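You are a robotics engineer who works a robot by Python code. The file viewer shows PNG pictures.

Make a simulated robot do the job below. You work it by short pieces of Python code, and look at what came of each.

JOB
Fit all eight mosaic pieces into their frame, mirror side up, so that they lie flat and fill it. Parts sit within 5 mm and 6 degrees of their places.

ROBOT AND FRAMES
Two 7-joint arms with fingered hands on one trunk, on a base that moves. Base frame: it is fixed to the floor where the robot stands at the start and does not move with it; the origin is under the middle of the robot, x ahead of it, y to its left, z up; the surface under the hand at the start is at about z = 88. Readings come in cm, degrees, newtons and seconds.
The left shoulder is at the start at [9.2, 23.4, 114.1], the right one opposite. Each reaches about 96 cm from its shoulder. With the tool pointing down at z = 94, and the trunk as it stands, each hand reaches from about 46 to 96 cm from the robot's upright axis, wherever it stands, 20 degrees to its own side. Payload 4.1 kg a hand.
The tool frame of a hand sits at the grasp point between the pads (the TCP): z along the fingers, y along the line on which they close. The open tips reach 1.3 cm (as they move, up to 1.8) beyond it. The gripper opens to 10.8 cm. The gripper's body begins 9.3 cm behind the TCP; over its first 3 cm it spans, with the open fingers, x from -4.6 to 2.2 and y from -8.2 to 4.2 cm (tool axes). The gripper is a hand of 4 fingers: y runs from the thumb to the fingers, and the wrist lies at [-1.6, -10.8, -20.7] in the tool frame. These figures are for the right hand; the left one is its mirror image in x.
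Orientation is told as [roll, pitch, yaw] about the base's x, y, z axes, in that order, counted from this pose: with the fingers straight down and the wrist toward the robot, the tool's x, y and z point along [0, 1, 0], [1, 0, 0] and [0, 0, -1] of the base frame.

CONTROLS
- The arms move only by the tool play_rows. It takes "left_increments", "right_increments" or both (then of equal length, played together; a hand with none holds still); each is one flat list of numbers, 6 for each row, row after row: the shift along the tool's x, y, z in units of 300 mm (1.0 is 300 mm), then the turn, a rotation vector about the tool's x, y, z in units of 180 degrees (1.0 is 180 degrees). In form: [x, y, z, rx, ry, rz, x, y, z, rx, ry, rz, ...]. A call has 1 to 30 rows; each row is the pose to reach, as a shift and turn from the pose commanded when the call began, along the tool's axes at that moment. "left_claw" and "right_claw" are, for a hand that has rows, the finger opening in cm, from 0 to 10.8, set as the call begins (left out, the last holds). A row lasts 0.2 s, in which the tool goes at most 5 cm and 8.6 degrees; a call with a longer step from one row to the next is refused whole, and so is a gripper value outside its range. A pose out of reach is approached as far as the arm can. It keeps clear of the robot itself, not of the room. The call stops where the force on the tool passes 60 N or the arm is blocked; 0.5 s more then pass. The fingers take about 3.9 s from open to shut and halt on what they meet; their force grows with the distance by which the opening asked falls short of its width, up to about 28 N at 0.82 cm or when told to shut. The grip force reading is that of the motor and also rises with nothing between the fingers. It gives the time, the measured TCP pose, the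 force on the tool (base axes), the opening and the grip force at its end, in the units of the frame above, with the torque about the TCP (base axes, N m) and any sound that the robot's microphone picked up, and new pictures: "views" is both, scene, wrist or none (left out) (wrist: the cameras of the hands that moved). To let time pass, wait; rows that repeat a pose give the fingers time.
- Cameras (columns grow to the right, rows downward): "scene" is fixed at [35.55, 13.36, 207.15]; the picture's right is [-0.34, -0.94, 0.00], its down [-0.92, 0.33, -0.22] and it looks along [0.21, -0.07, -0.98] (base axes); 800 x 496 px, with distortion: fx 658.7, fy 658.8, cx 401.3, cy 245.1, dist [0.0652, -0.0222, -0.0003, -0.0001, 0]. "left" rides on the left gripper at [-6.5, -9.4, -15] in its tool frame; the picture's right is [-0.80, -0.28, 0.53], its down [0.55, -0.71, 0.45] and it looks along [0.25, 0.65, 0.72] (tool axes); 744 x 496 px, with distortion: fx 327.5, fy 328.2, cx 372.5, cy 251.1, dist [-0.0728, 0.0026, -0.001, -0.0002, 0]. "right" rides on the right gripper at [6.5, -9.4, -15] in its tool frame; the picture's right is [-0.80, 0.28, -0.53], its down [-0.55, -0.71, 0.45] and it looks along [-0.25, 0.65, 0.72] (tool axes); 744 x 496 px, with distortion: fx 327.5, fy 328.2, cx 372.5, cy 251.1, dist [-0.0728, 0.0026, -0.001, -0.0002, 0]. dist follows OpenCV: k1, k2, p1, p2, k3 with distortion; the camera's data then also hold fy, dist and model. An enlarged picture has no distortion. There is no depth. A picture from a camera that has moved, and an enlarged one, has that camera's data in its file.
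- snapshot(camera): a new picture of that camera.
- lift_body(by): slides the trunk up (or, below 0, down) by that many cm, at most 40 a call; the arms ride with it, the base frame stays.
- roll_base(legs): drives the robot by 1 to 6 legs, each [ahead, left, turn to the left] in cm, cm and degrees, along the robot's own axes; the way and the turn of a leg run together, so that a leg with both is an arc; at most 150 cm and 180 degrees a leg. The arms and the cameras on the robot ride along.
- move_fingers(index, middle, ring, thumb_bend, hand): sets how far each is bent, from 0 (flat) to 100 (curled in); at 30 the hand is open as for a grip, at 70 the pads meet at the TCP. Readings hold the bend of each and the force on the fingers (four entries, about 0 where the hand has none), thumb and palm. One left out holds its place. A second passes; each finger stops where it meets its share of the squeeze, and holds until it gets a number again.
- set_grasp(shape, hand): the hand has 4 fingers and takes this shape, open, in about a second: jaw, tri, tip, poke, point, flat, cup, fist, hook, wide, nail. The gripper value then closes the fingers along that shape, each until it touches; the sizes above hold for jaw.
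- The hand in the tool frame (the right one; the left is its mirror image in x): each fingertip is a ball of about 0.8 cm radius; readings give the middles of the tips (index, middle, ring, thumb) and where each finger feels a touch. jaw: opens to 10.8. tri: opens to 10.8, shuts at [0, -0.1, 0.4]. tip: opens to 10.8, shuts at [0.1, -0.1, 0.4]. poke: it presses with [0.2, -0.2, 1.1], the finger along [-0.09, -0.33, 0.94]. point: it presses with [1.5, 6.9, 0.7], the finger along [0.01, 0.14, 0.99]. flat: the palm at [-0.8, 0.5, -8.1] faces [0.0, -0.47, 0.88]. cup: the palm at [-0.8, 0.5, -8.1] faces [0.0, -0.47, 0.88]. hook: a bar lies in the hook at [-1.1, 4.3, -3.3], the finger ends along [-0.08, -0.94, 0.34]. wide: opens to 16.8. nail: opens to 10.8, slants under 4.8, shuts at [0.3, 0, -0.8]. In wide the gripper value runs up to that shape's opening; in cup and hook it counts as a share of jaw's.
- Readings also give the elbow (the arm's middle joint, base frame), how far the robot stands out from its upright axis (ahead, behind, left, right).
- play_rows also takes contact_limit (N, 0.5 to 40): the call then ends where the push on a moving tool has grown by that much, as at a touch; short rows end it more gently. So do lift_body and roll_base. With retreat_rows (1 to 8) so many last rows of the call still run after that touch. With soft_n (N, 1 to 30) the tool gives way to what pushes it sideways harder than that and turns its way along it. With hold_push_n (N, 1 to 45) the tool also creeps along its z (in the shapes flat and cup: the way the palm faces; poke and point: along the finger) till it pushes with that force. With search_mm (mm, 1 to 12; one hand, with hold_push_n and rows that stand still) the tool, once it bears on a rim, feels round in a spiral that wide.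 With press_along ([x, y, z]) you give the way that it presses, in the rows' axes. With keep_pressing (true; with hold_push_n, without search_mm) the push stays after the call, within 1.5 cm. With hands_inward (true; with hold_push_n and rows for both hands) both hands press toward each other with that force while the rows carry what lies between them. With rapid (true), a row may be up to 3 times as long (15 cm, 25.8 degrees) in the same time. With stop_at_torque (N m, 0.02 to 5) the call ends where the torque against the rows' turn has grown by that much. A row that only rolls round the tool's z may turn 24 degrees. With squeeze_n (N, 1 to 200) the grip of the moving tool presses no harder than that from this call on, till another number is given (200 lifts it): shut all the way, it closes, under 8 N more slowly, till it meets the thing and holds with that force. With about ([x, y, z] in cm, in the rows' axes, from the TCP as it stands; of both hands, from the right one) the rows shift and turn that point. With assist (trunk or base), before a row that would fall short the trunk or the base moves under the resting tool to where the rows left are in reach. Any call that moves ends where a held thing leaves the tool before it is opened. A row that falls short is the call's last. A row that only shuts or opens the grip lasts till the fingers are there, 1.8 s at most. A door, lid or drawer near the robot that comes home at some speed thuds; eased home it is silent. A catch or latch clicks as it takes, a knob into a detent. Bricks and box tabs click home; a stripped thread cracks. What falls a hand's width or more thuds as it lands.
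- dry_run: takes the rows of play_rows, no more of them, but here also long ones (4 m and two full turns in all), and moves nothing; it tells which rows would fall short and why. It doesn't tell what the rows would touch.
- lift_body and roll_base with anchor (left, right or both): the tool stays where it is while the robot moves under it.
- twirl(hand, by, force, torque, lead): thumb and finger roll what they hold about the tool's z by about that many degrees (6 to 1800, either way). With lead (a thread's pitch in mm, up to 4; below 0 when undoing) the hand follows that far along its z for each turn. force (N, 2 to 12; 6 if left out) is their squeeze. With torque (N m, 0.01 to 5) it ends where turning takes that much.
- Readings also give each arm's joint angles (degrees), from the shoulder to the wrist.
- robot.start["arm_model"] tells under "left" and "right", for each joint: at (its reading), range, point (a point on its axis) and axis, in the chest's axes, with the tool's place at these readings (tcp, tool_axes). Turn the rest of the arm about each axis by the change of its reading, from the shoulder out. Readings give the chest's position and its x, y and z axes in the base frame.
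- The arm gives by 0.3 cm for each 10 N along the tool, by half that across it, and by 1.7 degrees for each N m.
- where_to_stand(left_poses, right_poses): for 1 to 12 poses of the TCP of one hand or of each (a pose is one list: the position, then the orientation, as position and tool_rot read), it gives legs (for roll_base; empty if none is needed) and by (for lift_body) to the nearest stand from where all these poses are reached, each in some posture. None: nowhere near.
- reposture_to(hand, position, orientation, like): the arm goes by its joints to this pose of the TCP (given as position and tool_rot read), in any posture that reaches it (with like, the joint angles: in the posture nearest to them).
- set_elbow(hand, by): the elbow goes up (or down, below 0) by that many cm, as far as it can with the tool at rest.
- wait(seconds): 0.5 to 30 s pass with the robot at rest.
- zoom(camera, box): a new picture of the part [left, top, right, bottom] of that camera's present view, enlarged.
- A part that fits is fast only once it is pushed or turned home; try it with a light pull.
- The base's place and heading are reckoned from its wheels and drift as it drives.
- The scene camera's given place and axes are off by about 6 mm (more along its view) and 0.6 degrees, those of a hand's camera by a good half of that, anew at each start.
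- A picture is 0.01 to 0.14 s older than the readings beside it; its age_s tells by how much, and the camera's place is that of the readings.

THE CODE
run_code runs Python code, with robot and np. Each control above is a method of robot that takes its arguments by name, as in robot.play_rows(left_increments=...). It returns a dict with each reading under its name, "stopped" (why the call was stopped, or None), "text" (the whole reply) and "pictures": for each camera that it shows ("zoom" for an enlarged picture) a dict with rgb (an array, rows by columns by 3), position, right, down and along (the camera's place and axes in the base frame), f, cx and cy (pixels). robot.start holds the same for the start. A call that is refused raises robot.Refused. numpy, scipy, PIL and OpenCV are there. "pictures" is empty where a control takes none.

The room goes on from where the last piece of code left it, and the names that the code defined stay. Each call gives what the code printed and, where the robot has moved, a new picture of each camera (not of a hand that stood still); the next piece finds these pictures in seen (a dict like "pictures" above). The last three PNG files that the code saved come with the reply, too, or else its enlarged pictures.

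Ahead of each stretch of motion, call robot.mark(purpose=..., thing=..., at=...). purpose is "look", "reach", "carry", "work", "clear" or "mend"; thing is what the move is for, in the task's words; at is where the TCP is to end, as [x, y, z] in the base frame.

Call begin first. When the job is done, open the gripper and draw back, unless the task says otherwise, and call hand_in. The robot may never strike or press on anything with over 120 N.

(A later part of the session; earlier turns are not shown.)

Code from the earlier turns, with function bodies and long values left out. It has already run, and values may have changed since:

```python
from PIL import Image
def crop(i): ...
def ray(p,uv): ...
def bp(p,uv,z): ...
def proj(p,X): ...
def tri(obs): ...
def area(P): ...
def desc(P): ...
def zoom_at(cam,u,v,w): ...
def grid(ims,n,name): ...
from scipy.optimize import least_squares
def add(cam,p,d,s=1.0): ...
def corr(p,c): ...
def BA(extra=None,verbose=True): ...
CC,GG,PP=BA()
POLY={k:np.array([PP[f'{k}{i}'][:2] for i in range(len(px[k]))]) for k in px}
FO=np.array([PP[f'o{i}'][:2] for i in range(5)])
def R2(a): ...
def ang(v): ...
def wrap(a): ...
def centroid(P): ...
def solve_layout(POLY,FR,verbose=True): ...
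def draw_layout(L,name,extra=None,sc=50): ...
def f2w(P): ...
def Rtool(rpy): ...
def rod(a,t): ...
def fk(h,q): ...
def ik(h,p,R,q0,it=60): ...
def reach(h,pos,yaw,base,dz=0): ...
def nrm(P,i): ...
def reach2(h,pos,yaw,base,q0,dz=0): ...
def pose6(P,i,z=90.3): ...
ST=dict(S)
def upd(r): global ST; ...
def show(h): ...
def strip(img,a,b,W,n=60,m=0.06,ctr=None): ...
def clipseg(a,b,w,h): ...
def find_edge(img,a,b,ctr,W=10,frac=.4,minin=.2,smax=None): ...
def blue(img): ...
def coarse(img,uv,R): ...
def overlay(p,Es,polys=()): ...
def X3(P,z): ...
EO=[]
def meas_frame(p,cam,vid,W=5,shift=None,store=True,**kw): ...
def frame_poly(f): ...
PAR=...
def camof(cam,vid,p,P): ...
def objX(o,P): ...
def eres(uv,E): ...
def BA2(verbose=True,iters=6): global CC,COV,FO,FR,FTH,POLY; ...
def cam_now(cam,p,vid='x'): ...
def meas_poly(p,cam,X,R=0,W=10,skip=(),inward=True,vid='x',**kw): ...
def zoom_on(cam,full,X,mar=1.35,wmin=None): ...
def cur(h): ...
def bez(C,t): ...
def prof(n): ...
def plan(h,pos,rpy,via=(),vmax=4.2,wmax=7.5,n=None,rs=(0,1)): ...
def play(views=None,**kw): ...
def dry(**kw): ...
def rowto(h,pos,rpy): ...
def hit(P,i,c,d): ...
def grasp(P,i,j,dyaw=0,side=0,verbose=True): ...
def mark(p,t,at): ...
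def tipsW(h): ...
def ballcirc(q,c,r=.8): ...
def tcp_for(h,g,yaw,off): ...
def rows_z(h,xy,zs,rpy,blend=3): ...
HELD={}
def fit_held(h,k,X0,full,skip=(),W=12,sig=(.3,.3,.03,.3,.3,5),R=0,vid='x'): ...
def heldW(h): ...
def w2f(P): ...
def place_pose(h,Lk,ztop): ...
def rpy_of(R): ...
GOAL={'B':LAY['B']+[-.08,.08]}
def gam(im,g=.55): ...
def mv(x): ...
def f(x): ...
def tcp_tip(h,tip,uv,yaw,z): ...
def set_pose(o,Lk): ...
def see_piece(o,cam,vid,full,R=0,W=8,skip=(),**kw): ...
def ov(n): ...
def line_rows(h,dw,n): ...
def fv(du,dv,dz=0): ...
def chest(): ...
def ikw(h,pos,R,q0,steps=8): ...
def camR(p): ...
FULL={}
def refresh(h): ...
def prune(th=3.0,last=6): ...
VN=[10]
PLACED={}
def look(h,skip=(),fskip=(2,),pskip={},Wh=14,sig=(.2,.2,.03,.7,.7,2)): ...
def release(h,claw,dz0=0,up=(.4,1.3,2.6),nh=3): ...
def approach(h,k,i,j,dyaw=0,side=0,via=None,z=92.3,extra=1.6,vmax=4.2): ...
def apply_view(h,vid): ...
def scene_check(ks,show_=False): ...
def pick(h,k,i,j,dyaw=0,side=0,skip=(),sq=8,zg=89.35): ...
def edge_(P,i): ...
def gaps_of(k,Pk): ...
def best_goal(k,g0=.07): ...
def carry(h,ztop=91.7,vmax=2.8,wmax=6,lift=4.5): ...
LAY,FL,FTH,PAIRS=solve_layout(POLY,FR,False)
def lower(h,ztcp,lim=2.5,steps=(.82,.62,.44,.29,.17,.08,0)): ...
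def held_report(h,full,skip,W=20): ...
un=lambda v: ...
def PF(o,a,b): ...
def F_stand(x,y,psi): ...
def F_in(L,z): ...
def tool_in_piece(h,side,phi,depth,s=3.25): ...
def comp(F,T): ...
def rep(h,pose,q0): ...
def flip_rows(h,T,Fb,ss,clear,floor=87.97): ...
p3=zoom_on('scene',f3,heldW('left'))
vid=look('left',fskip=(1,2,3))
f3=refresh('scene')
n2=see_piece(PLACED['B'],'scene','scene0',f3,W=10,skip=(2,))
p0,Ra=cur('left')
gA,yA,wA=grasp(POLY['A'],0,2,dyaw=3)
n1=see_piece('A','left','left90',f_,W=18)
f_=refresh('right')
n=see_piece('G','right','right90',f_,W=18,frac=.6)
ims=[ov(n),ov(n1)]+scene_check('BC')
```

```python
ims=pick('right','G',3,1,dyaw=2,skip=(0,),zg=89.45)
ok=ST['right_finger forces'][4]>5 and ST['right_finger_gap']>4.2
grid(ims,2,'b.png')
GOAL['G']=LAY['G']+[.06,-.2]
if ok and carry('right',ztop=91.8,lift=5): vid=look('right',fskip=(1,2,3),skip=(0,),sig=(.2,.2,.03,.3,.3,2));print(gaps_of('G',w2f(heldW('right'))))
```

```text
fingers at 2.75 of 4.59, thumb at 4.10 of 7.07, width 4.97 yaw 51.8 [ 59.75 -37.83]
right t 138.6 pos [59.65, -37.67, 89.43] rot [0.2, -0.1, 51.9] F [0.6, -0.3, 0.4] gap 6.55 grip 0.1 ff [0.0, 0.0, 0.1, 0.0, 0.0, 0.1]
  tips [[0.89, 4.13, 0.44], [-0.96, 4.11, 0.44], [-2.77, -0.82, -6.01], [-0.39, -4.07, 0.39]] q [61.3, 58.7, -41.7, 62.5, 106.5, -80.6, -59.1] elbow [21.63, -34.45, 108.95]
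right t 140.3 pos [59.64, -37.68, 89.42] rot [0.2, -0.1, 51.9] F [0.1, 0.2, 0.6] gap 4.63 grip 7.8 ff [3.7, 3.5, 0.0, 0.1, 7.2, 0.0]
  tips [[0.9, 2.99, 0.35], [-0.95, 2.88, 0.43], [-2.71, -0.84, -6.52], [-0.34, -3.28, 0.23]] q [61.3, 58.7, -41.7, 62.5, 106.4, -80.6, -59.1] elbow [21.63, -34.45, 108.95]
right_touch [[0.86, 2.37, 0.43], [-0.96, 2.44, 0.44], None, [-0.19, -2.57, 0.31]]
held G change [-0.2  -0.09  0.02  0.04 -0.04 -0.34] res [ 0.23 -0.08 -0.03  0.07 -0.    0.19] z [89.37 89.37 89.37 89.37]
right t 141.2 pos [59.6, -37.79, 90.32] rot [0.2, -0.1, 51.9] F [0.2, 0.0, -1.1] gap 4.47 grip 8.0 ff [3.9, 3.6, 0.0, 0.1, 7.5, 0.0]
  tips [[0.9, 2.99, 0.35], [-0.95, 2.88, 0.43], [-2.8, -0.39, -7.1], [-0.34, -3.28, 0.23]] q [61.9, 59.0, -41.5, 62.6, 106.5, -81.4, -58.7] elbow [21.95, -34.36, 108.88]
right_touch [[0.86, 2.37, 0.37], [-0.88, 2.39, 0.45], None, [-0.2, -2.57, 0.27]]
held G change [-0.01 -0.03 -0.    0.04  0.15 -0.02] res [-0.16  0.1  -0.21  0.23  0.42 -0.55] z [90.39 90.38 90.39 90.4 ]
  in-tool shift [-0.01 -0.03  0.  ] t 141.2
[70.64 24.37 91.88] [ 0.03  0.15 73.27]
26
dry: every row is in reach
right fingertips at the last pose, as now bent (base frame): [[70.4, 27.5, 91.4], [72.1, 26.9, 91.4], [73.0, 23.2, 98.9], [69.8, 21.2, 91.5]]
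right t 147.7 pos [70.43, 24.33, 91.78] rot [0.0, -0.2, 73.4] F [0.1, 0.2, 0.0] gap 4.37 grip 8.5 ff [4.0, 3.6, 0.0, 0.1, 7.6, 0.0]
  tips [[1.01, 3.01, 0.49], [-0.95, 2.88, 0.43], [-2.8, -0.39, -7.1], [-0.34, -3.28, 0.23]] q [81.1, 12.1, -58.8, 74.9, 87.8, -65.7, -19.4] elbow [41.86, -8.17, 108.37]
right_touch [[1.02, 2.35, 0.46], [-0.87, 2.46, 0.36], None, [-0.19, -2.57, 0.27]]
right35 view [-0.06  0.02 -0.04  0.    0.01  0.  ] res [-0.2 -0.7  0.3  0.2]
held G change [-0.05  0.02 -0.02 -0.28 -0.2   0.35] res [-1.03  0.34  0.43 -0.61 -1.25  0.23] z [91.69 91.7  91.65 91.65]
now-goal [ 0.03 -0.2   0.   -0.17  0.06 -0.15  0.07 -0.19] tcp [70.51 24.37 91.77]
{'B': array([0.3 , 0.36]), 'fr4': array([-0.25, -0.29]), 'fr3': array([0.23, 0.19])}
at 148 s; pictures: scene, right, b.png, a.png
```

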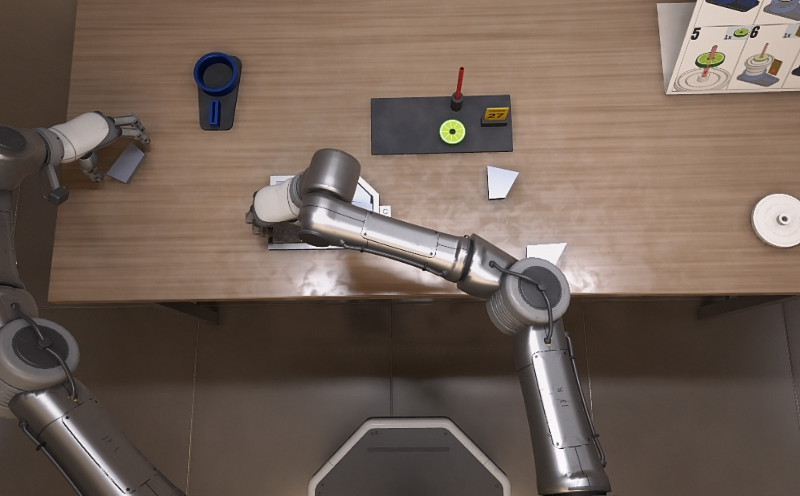

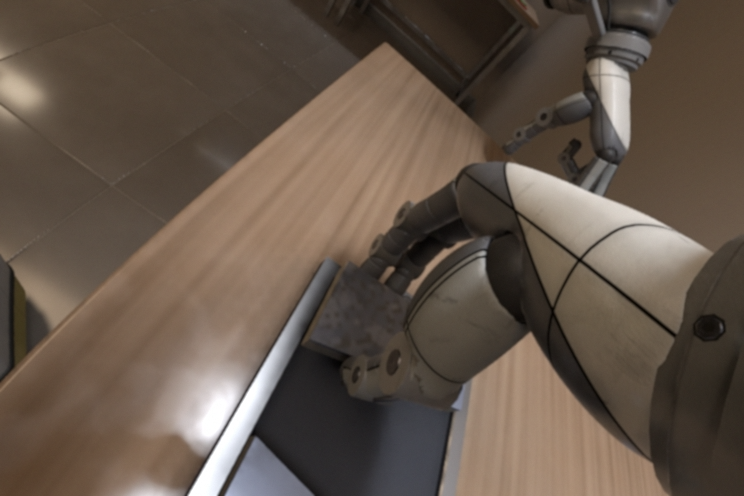

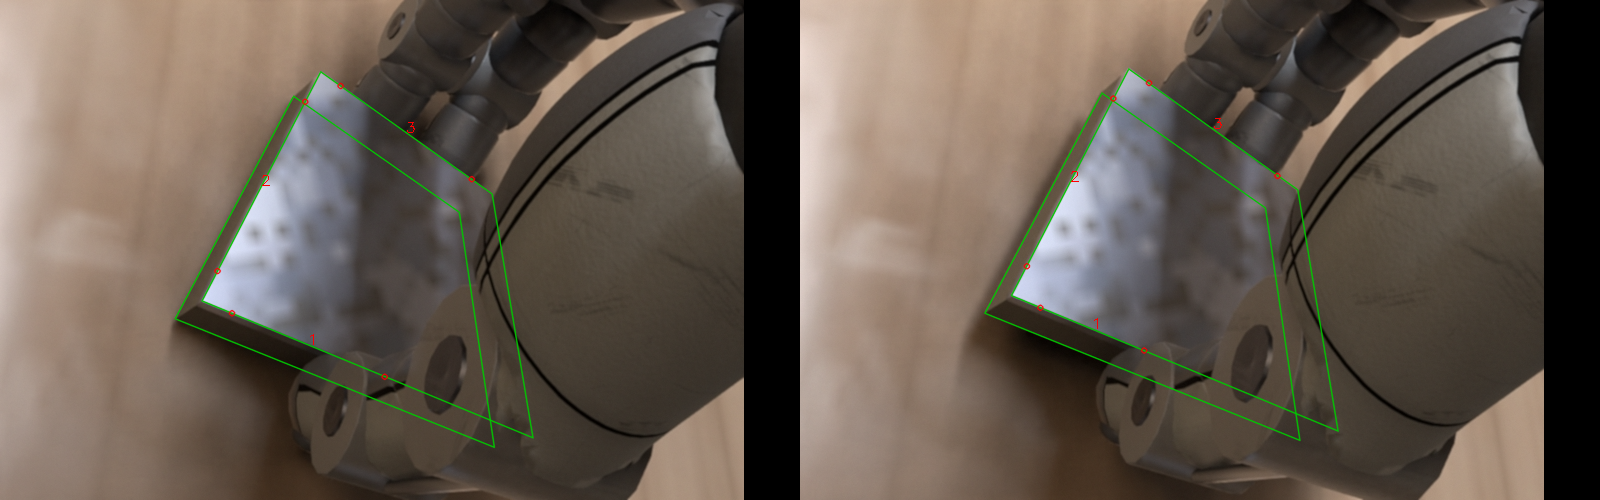

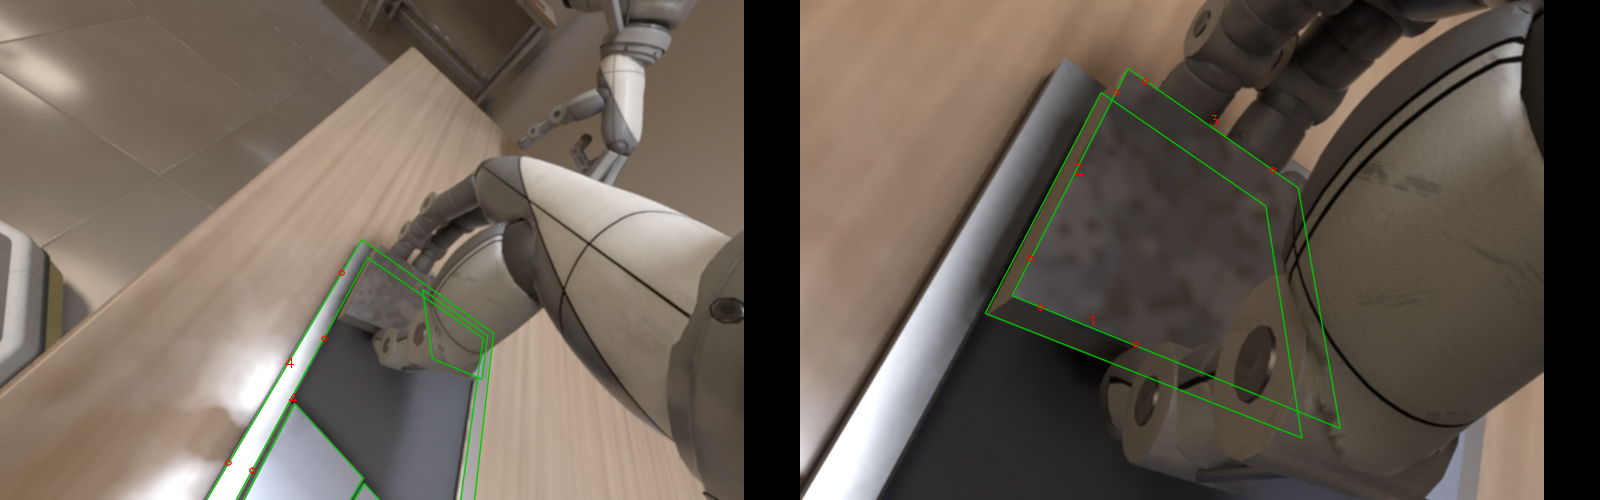

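```python
def look(h,skip=(),fskip=(2,),use={},corner=None,Wh=14,sig=(.2,.2,.03,.3,.3,2)):
    f_=refresh(h);VN[0]+=1;vid=h+str(VN[0]);PAR['v'+vid]=np.zeros(6)
    pf=zoom_on(h,f_,X3(FO,GG['frame']),1.0);items=[(pf,objX('fi',PAR),fskip,False),(pf,objX('fo',PAR),fskip,True)];sv=np.array([.15,.15,.12,.07,.07,.07])
    for k,sk in use.items():
        X=objX(PLACED[k],PAR);items.append((zoom_on(h,f_,X),X,sk,True))
    if corner is not None:
        O=objX('fo',PAR);c=O[corner];X=np.array([c+un(O[corner-1]-c)*1.1,c,c+un(O[(corner+1)%5]-c)*1.1]);items.append((zoom_on(h,f_,X),X,(2,),True))
    for W in (10,4):
        Es=[meas_poly(p,h,X,W=W*(1.6 if p['f']>1000 else 1),vid=vid,skip=sk,inward=inw,minin=.3,frac=.35) for p,X,sk,inw in items]
        def f(v):
            PAR['v'+vid]=v;return np.r_[np.concatenate([eres(proj(cam_now(h,it[0],vid),it[1]),E) for it,E in zip(items,Es)])/.6,v/sv]
        s=least_squares(f,PAR['v'+vid],loss='soft_l1' if W>5 else 'cauchy',f_scale=1.5);PAR['v'+vid]=s.x
    EO.append((h,vid,pf,'fi',Es[0]));EO.append((h,vid,pf,'fo',Es[1]))
    prune(2,2);print('res',(s.fun[:-6]*.6).round(1),[list(E) for E in Es]);apply_view(h,vid)
    ims=[overlay({'rgb':gam(pf['rgb'],.7)},Es[:2],[proj(cam_now(h,pf,vid),objX(o,PAR)) for o in ['fi','fo']+list(PLACED.values())])]
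    if h in HELD:
        k=HELD[h][0];ims.append(gam(fit_held(h,k,heldW(h),f_,skip=skip,W=Wh,sig=sig,vid=vid),.7));print('now-nominal',(w2f(heldW(h))-LAY[k]).ravel());print(gaps_of(k,w2f(heldW(h))))
    grid(ims,2,'a.png');return vid
def place_rows(h,seq):
    k=HELD[h][0];out=[]
    for du,dv,zt in seq:
        pos,Rt=place_pose(h,LAY[k]+[du,dv],zt);out.append(rowto(h,pos,rpy_of(Rt)))
    return np.array(out)
vid=look('right',fskip=(0,1,2,3),skip=(0,),use={'H':(2,),'F':(1,)},corner=0)
rows=place_rows('right',[(.06,-.27,91.45),(.06,-.27,91.15),(.06,-.27,90.88),(.06,-.24,90.68),(.04,-.1,90.62),(.02,.03,90.6),(.0,.04,90.48),(.0,.02,90.35),(0,0,90.24),(0,0,90.15)])
r=play(right=rows,contact_limit=2.5)
vid=look('right',fskip=(0,1,2,3),skip=(0,),use={'H':(2,),'F':(1,)},corner=0)
```

```text
res [ 0.2 -0.3  1.   0.7  0.3  0.4  0.5  0.5  0.5  0.3 -0.  -0.1 -0.  -0.2] [[4], [4], [0, 1, 3], [], [0, 1]]
right36 [-0.1   0.02  0.09  0.04  0.01  0.03] tcp [70.46 24.39 91.9 ]
held G change [ 0.01 -0.   -0.01 -0.13 -0.18 -0.14] res [-0.4   0.14  0.32 -0.43 -0.84  0.4 ] z [91.82 91.85 91.77 91.76]
now-nominal [ 0.09 -0.44  0.07 -0.42  0.11 -0.4   0.12 -0.43]
{'B': array([0.35, 0.4 ]), 'fr4': array([-0.3 , -0.33]), 'fr3': array([0.22, 0.19])}
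STOPPED: stopped in row 10 (right hand): the force on the tool changed by as much as was asked; the commanded pose now lies on the row's line, as far along as the tool got
right t 150.1 pos [70.88, 24.29, 90.44] rot [0.5, -0.1, 73.0] F [0.2, 0.3, 0.7] gap 4.4 grip 7.9 ff [4.8, 4.4, 0.0, 0.0, 7.8, 0.0]
  tips [[1.01, 3.01, 0.49], [-0.95, 2.88, 0.43], [-2.8, -0.39, -7.1], [-0.34, -3.28, 0.23]] q [80.3, 11.2, -59.0, 72.7, 87.6, -65.3, -20.6] elbow [42.0, -7.76, 107.52]
right_touch [[0.97, 2.51, 0.64], [-0.95, 2.38, 0.67], None, [-0.16, -2.53, 0.3]]
res [-0.2 -0.   1.   0.7  0.3  0.3  0.5  0.4  0.7  0.8  0.  -0.2 -0.2 -0. ] [[4], [4], [0, 1, 3], [], [0, 1]]
right37 [-0.01 -0.    0.05  0.03  0.01  0.04] tcp [70.93 24.32 90.52]
held G change [ 0.02  0.01 -0.01 -0.08  0.02  0.48] res [-0.42  0.18  0.07 -0.13  0.06 -0.39] z [90.4  90.41 90.41 90.39]
now-nominal [-0.01  0.04 -0.03  0.06  0.01  0.08  0.02  0.05]
{'B': array([-0.12, -0.07]), 'fr4': array([0.18, 0.15]), 'fr3': array([0.12, 0.09])}
at 150 s; pictures: scene, right, a.png
```

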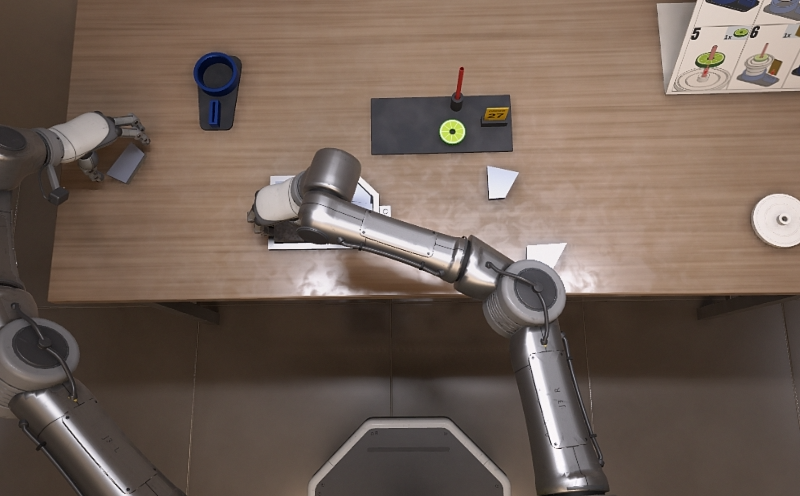

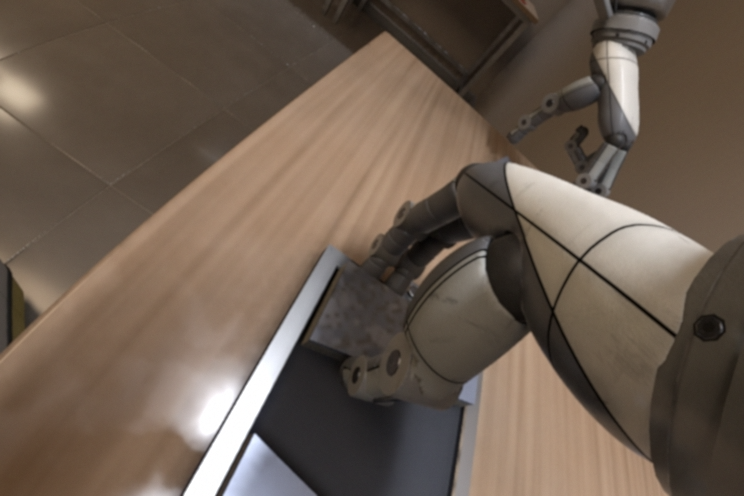

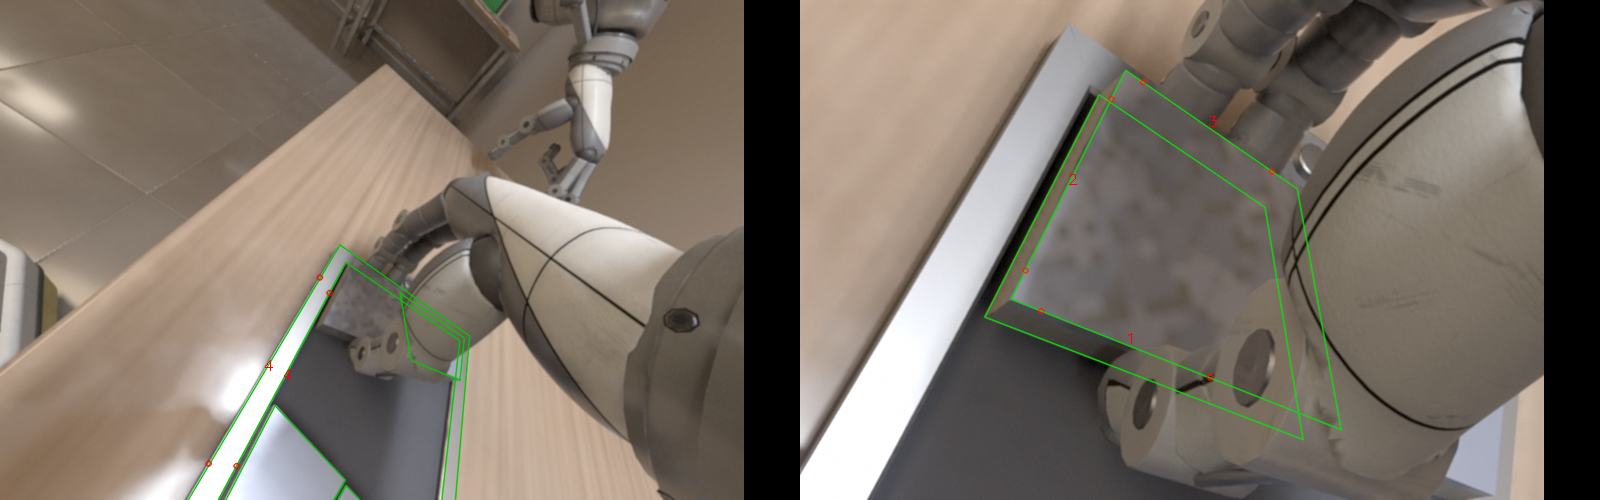

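```python
def let_go(h,claw,shift=(0,0,.05),n=3):
    k=HELD[h][0];L=w2f(heldW(h));p0,Ra=cur(h);mark('clear','mosaic piece',p0+[0,0,3])
    play(**{h:[np.r_[fv(*shift)@Ra/30,0,0,0]]*n,h+'_claw':claw});del HELD[h]
    VN[0]+=1;PLACED[k]=k+str(VN[0]);set_pose(PLACED[k],L)
def rise(h,up=(.4,1.4,2.6)):
    p0,Ra=cur(h);play(**{h:[np.r_[np.array([0,0,z])@Ra/30,0,0,0] for z in up]})
let_go('right',6.0,(-.05,-.05,.05))
vid=look('right',fskip=(0,1,2,3),use={'H':(2,)},corner=0);n=see_piece(PLACED['G'],'right',vid,FULL['right'],W=14,skip=(0,));BA2(False)
print('G',(w2f(objX(PLACED['G'],PAR))-LAY['G']).ravel(),gaps_of('G',w2f(objX(PLACED['G'],PAR))));grid([ov(n)],1,'a.png')
```

```text
right t 151.9 pos [71.02, 24.25, 90.52] rot [0.5, 0.0, 73.0] F [0.9, 0.8, -0.7] gap 6.07 grip 0.1 ff [0.0, 0.0, 0.1, 0.0, 0.0, 0.0]
  tips [[1.06, 3.78, 0.52], [-0.97, 3.84, 0.38], [-2.68, -0.85, -5.98], [-0.42, -3.85, 0.32]] q [80.3, 11.2, -59.0, 73.0, 87.5, -65.3, -20.4] elbow [41.88, -8.02, 107.87]
res [-0.1  0.3  0.8  0.7  0.3  0.3  0.6  0.5  0.6  0.6  0.  -0.3 -0.2  0. ] [[4], [4], [0, 1, 3], [0, 1]]
right39 [-0.1   0.04  0.11  0.04  0.01  0.04] tcp [70.84 24.39 90.6 ]
G [ 0.   -0.09 -0.02 -0.07  0.01 -0.06  0.02 -0.08] {'B': array([0.  , 0.05]), 'fr4': array([0.04, 0.02]), 'fr3': array([0.12, 0.1 ])}
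at 152 s; pictures: scene, right, a.png
```

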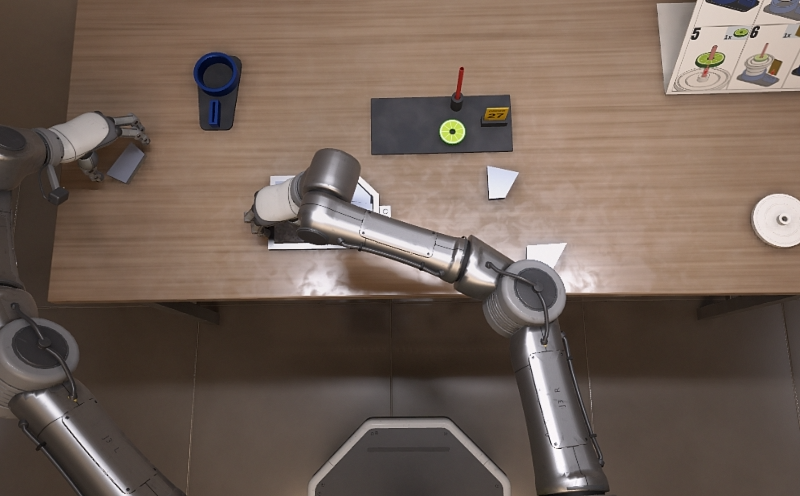

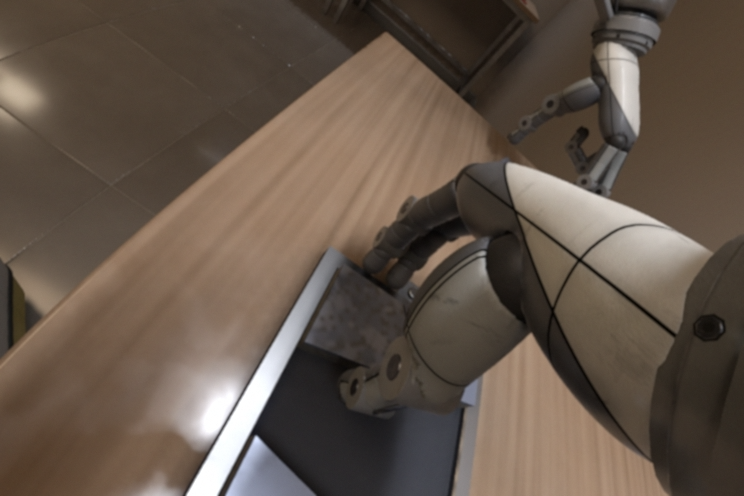

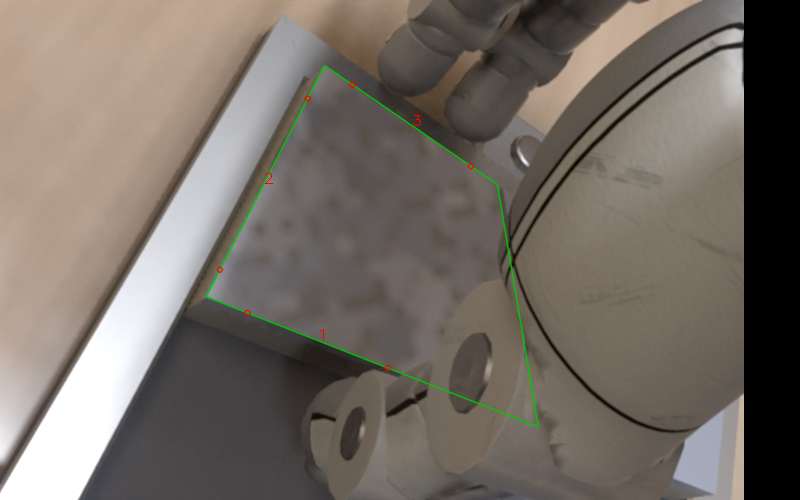

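```python
def scene_check(ks):
    f_=refresh('scene');ns=[]
    for k in ks:
        L=w2f(objX(PLACED[k],PAR));VN[0]+=1;PLACED[k]=k+str(VN[0]);set_pose(PLACED[k],L);ns.append(see_piece(PLACED[k],'scene','scene0',f_,W=12,frac=.3 if k!='G' else .5,smax=4))
    BA2(False);prune(2,len(ks));BA2(False)
    for k in ks: print(k,'off nominal',(w2f(objX(PLACED[k],PAR))-LAY[k]).ravel())
    p=zoom_on('scene',f_,X3(FO,89),1.05);return overlay(p,[],[proj(cam_now('scene',p),objX(o,PAR)) for o in PLACED.values()]),p['rgb']
rise('right')
GR=approach('right','D',0,2,dyaw=3)
if GR:
    f_=refresh('right');n=see_piece('D','right','right91',f_,W=18);ims=[ov(n),*scene_check('BGCFH')];apply_view('right','right91');grid(ims,2,'a.png')
```

```text
right t 152.9 pos [70.8, 24.17, 93.15] rot [0.5, 0.0, 73.0] F [0.0, 0.3, 0.5] gap 6.07 grip 0.0 ff [0.1, 0.0, 0.0, 0.1, 0.0, 0.1]
  tips [[1.06, 3.78, 0.52], [-0.97, 3.84, 0.38], [-2.68, -0.85, -5.98], [-0.42, -3.85, 0.32]] q [82.2, 11.7, -57.5, 73.3, 88.6, -67.1, -19.5] elbow [42.19, -7.92, 108.82]
fingers at 2.78 of 5.97, thumb at 1.41 of 2.99, width 5.74 yaw -29.6 [ 65.55 -15.48]
dry: every row is in reach
right fingertips at the last pose, as now bent (base frame): [[69.6, -16.2, 88.7], [68.7, -17.8, 88.8], [63.8, -17.1, 95.2], [62.2, -13.6, 88.9]]
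right t 157.0 pos [65.73, -15.34, 92.3] rot [-0.2, 0.3, -29.6] F [-1.0, -0.1, -0.7] gap 7.41 grip 0.1 ff [0.0, 0.0, 0.0, 0.0, 0.1, 0.0]
  tips [[0.96, 4.36, 0.49], [-0.93, 4.43, 0.39], [-2.68, -0.85, -5.98], [-0.5, -4.47, 0.32]] q [64.6, 48.8, -58.7, 107.3, 43.9, -88.2, 77.4] elbow [27.39, -30.14, 106.34]
B off nominal [-0.11 -0.11 -0.12 -0.09 -0.09 -0.09 -0.08 -0.1 ]
G off nominal [-0.04 -0.12 -0.07 -0.1  -0.03 -0.08 -0.01 -0.11]
C off nominal [-0.32  0.01 -0.22 -0.02 -0.22 -0.05 -0.31 -0.12 -0.34 -0.11]
F off nominal [ 0.09 -0.06  0.07 -0.07  0.07 -0.06  0.08 -0.05]
H off nominal [-0.05 -0.1  -0.06 -0.11 -0.07 -0.1  -0.06 -0.09]
right91 [-0.02 -0.04  0.03 -0.01  0.01  0.01] tcp [ 65.79 -15.22  92.36]
at 157 s; pictures: scene, right, a.png
```

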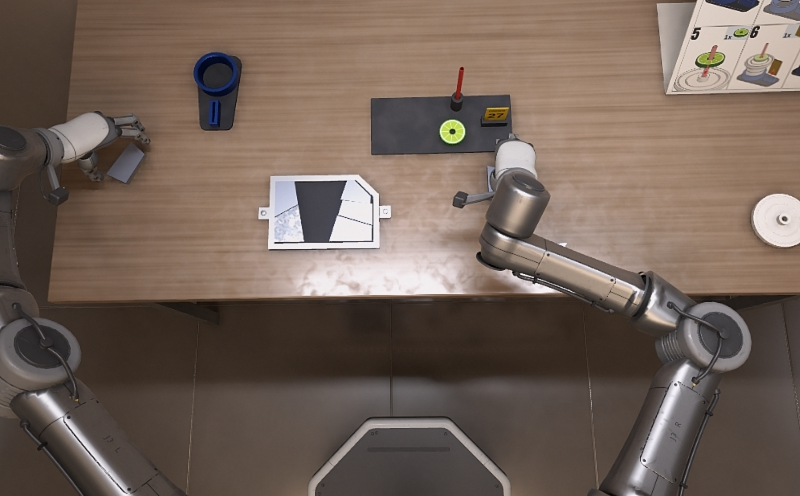

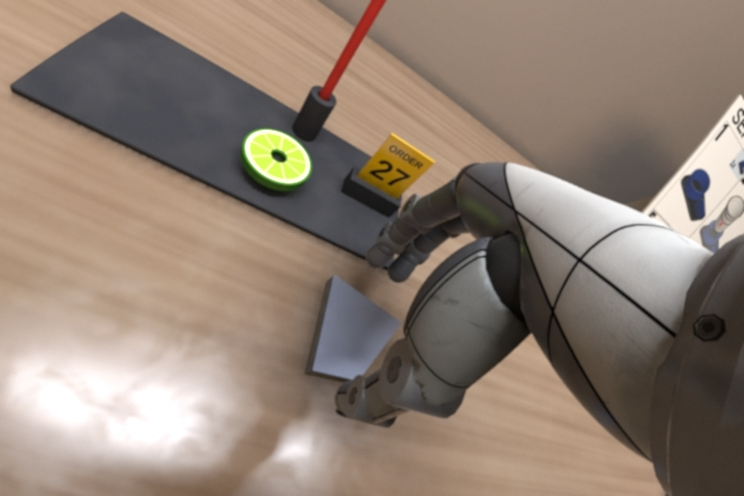

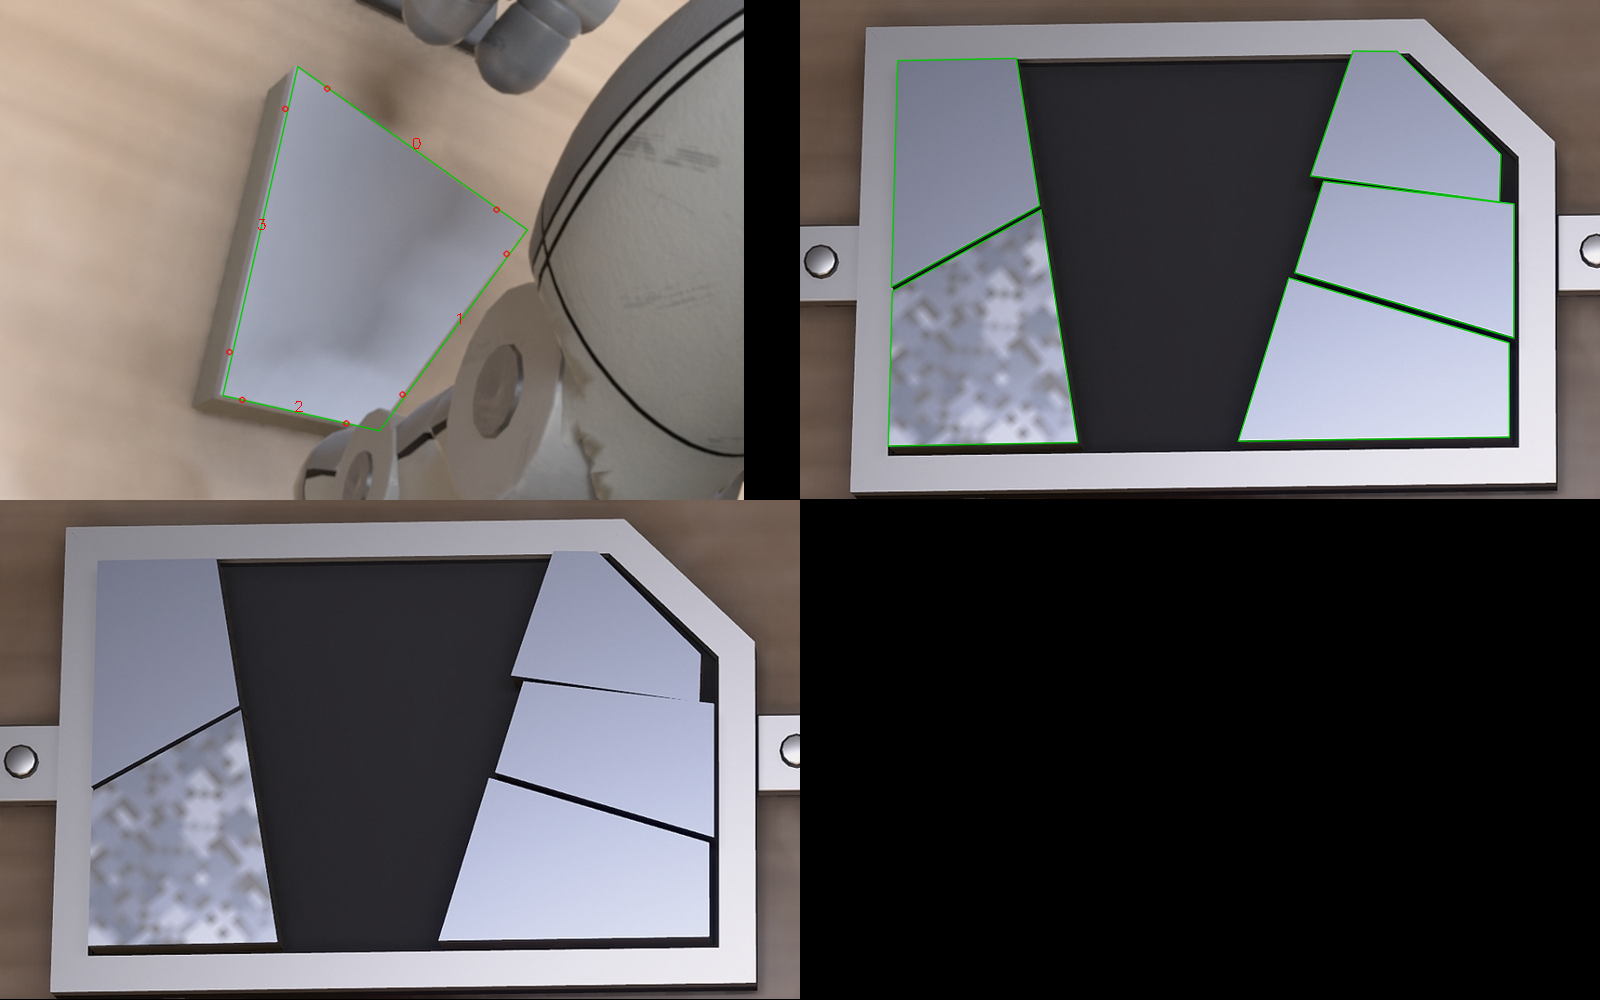

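```python
ims=pick('right','D',0,2,dyaw=3,skip=(1,),zg=89.42)
ok=ST['right_finger forces'][4]>5 and ST['right_finger_gap']>4.9
grid(ims,2,'b.png')
GOAL['D']=LAY['D']+[-.45,-.03]
if ok and carry('right',ztop=91.9,lift=5): vid=look('right',fskip=(1,2,3),skip=(1,),use={'B':(),'G':()})
```

```text
fingers at 2.78 of 5.97, thumb at 1.41 of 2.99, width 5.74 yaw -29.6 [ 65.55 -15.47]
right t 158.9 pos [65.62, -15.36, 89.41] rot [-0.1, -0.1, -29.6] F [0.1, -1.0, 0.0] gap 7.41 grip 0.0 ff [0.0, 0.0, 0.1, 0.0, 0.0, 0.0]
  tips [[0.96, 4.36, 0.49], [-0.93, 4.43, 0.39], [-2.68, -0.85, -5.98], [-0.5, -4.47, 0.32]] q [62.0, 48.2, -59.9, 106.7, 40.6, -85.9, 77.9] elbow [26.96, -30.26, 105.03]
right t 160.8 pos [65.62, -15.36, 89.4] rot [-0.1, -0.1, -29.6] F [0.5, 0.7, -0.1] gap 5.22 grip 8.6 ff [4.1, 4.1, 0.0, 0.0, 8.1, 0.0]
  tips [[0.88, 3.38, 0.45], [-1.0, 3.1, 0.51], [-2.67, -0.77, -6.63], [-0.31, -3.57, 0.29]] q [61.9, 48.2, -59.9, 106.7, 40.5, -85.9, 77.9] elbow [26.96, -30.26, 105.03]
right_touch [[1.0, 2.63, 0.39], [-0.89, 2.55, 0.42], None, [-0.23, -3.08, 0.34]]
held D change [-0.16  0.01  0.01  0.04  0.04 -0.66] res [-0.07  0.16  0.87 -0.73 -0.2   0.25] z [89.35 89.35 89.36 89.36]
right t 161.9 pos [65.72, -15.25, 90.39] rot [-0.2, -0.1, -29.6] F [-0.1, -0.4, -1.8] gap 5.11 grip 8.5 ff [3.8, 4.3, 0.0, 0.1, 8.1, 0.1]
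  tips [[0.88, 3.38, 0.45], [-0.85, 3.22, 0.43], [-2.72, -0.53, -7.02], [-0.31, -3.57, 0.29]] q [62.6, 48.4, -59.3, 107.1, 41.4, -86.8, 77.7] elbow [27.05, -30.35, 105.11]
right_touch [[1.01, 2.72, 0.32], [-0.88, 2.63, 0.52], None, [-0.21, -2.99, 0.33]]
held D change [ 0.01 -0.03 -0.03  0.52  0.36  0.01] res [ 0.06 -1.18 -0.39 -0.1  -0.46  0.33] z [90.38 90.35 90.41 90.44]
  in-tool shift [-0.02  0.02  0.03] t 161.9
[74.39 15.25 91.93] [ -0.47  -0.76 -15.28]
15
dry: every row is in reach
right fingertips at the last pose, as now bent (base frame): [[77.6, 15.3, 91.6], [77.1, 13.6, 91.5], [72.9, 12.9, 99.0], [70.7, 16.0, 91.5]]
right t 165.4 pos [74.27, 15.23, 91.86] rot [-0.3, -1.0, -15.3] F [0.3, 0.5, -0.5] gap 5.13 grip 8.2 ff [3.4, 4.5, 0.0, 0.0, 8.0, 0.0]
  tips [[0.88, 3.38, 0.45], [-0.91, 3.25, 0.41], [-2.72, -0.53, -7.02], [-0.36, -3.58, 0.21]] q [79.3, 14.1, -68.2, 85.5, 40.7, -87.6, 80.2] elbow [41.51, -9.51, 107.14]
right_touch [[1.04, 2.65, 0.45], [-0.81, 2.55, 0.46], None, [-0.16, -3.07, 0.36]]
pruned right45 fi 0
res [ 0.   2.4 -0.8 -0.8  0.3  0.2  0.2  0.  -0.  -0.1  0.2 -0.   0.3  0.1 -0.  -0.2  0.5  0.5 -0.  -0.1  0.3  0.1  0.1 -0. ] [[4], [0, 4], [0, 1, 2, 3], [0, 1, 2, 3]]
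right45 [-0.06 -0.03  0.   -0.01 -0.    0.03] tcp [74.29 15.24 91.96]
held D change [-0.03  0.03  0.   -0.01 -0.08  0.23] res [ 0.16 -0.02 -0.34  0.43  0.06 -0.03] z [91.95 91.95 91.92 91.91]
now-nominal [-0.43 -0.16 -0.44 -0.15 -0.43 -0.14 -0.42 -0.15]
{'C': array([0.27, 0.16]), 'F': array([0.58, 0.57]), 'fr2': array([0.23, 0.22])}
at 165 s; pictures: scene, right, b.png, a.png
```

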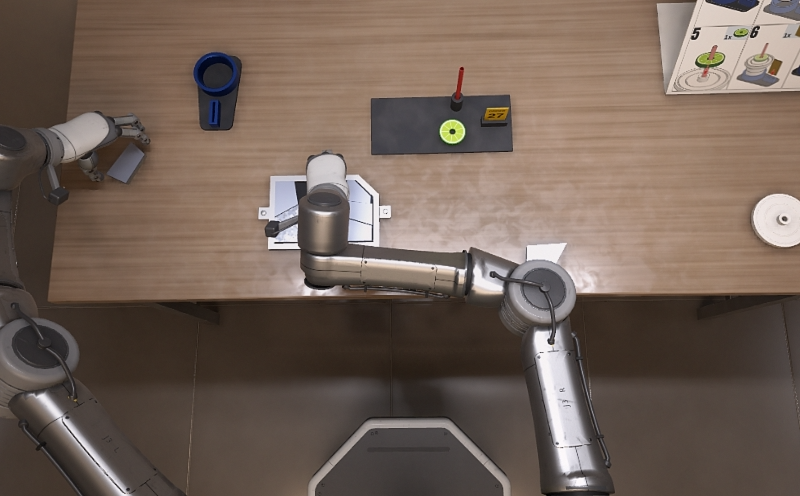

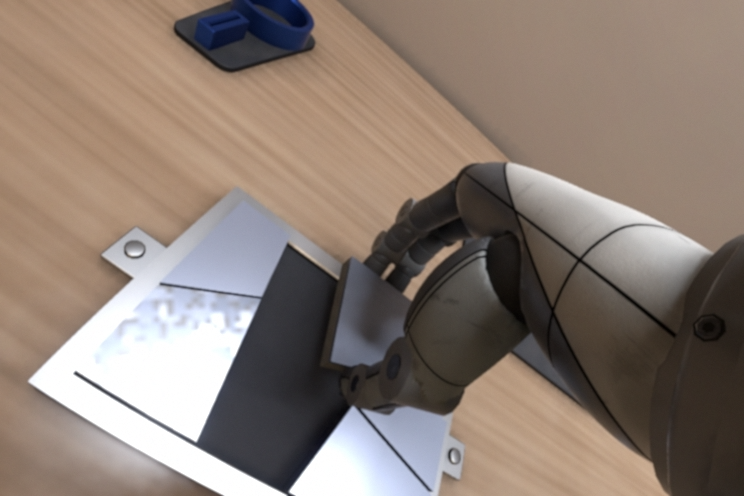

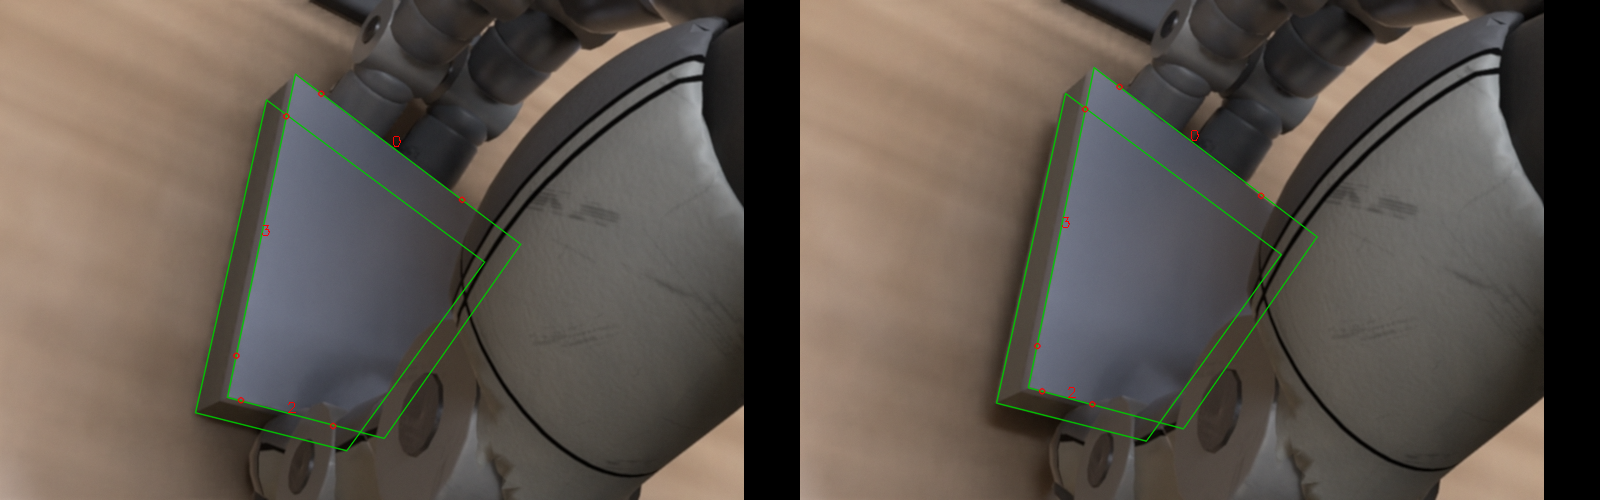

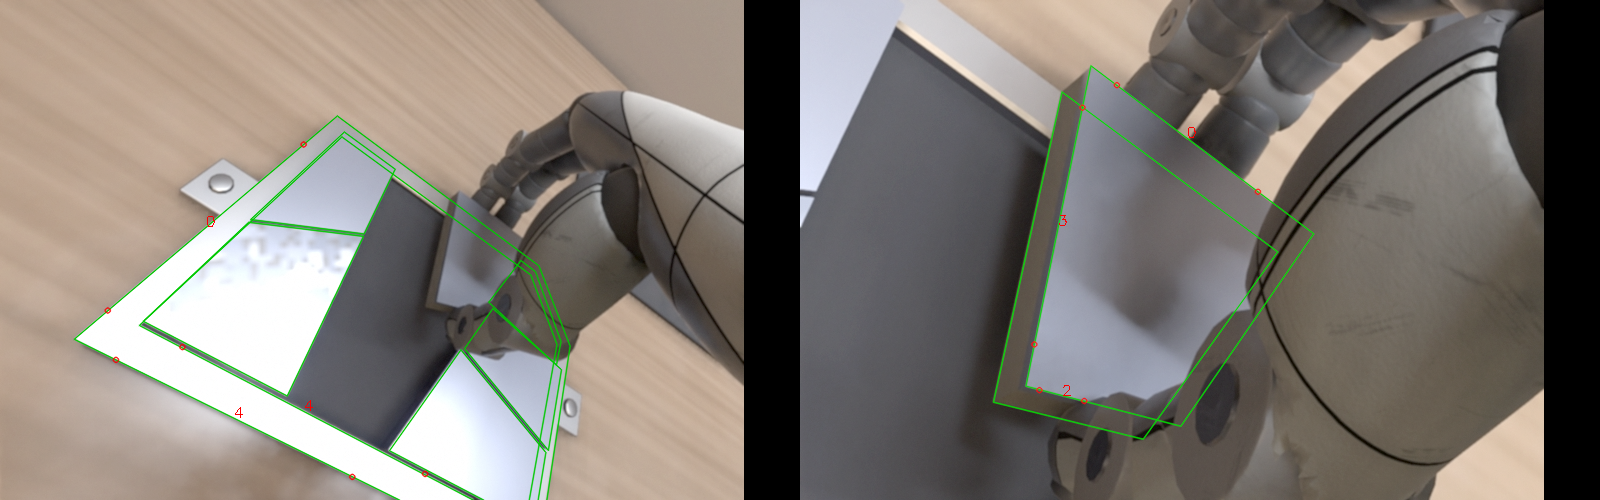

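```python
rows=place_rows('right',[(-.45,-.04,91.6),(-.45,-.02,91.25),(-.45,-.02,90.92),(-.38,-.02,90.68),(-.2,0,90.6),(-.03,0,90.58),(.1,.02,90.55),(.1,.03,90.42),(.1,.03,90.3)])
r=play(right=rows,contact_limit=2.5)
vid=look('right',fskip=(1,2,3),skip=(1,),use={'B':(),'G':()})
```

```text
STOPPED: stopped in row 9 (right hand): the force on the tool changed by as much as was asked; the commanded pose now lies on the row's line, as far along as the tool got
right t 167.8 pos [74.14, 14.77, 90.37] rot [-0.5, -0.6, -15.2] F [-0.6, -0.2, -0.4] gap 5.13 grip 8.0 ff [3.7, 4.7, 0.0, 0.0, 9.0, 0.0]
  tips [[0.88, 3.38, 0.45], [-0.91, 3.25, 0.41], [-2.72, -0.53, -7.02], [-0.27, -3.6, 0.28]] q [78.0, 14.2, -68.6, 85.1, 40.1, -86.7, 79.9] elbow [41.11, -9.87, 106.26]
right_touch [[1.03, 2.63, 0.46], [-0.82, 2.64, 0.47], None, [-0.22, -3.03, 0.3]]
res [-0.6 -0.7  0.2  0.2  0.1 -0.1 -0.1 -0.1  0.2  0.1  0.3  0.  -0.  -0.2  0.5  0.5 -0.  -0.1  0.4  0.1  0.2  0.1] [[4], [0, 4], [0, 1, 2, 3], [0, 1, 2, 3]]
right46 [ 0.04 -0.09  0.03 -0.01 -0.01  0.13] tcp [74.27 14.74 90.51]
held D change [ 0.03  0.    0.    0.03 -0.05 -0.03] res [ 0.23 -0.15 -0.41  0.45  0.01  0.01] z [90.48 90.48 90.5  90.51]
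now-nominal [0.04 0.01 0.03 0.02 0.04 0.02 0.05 0.02]
{'C': array([-0.13, -0.24]), 'F': array([0.17, 0.17]), 'fr2': array([0.06, 0.05])}
at 168 s; pictures: scene, right, a.png
```

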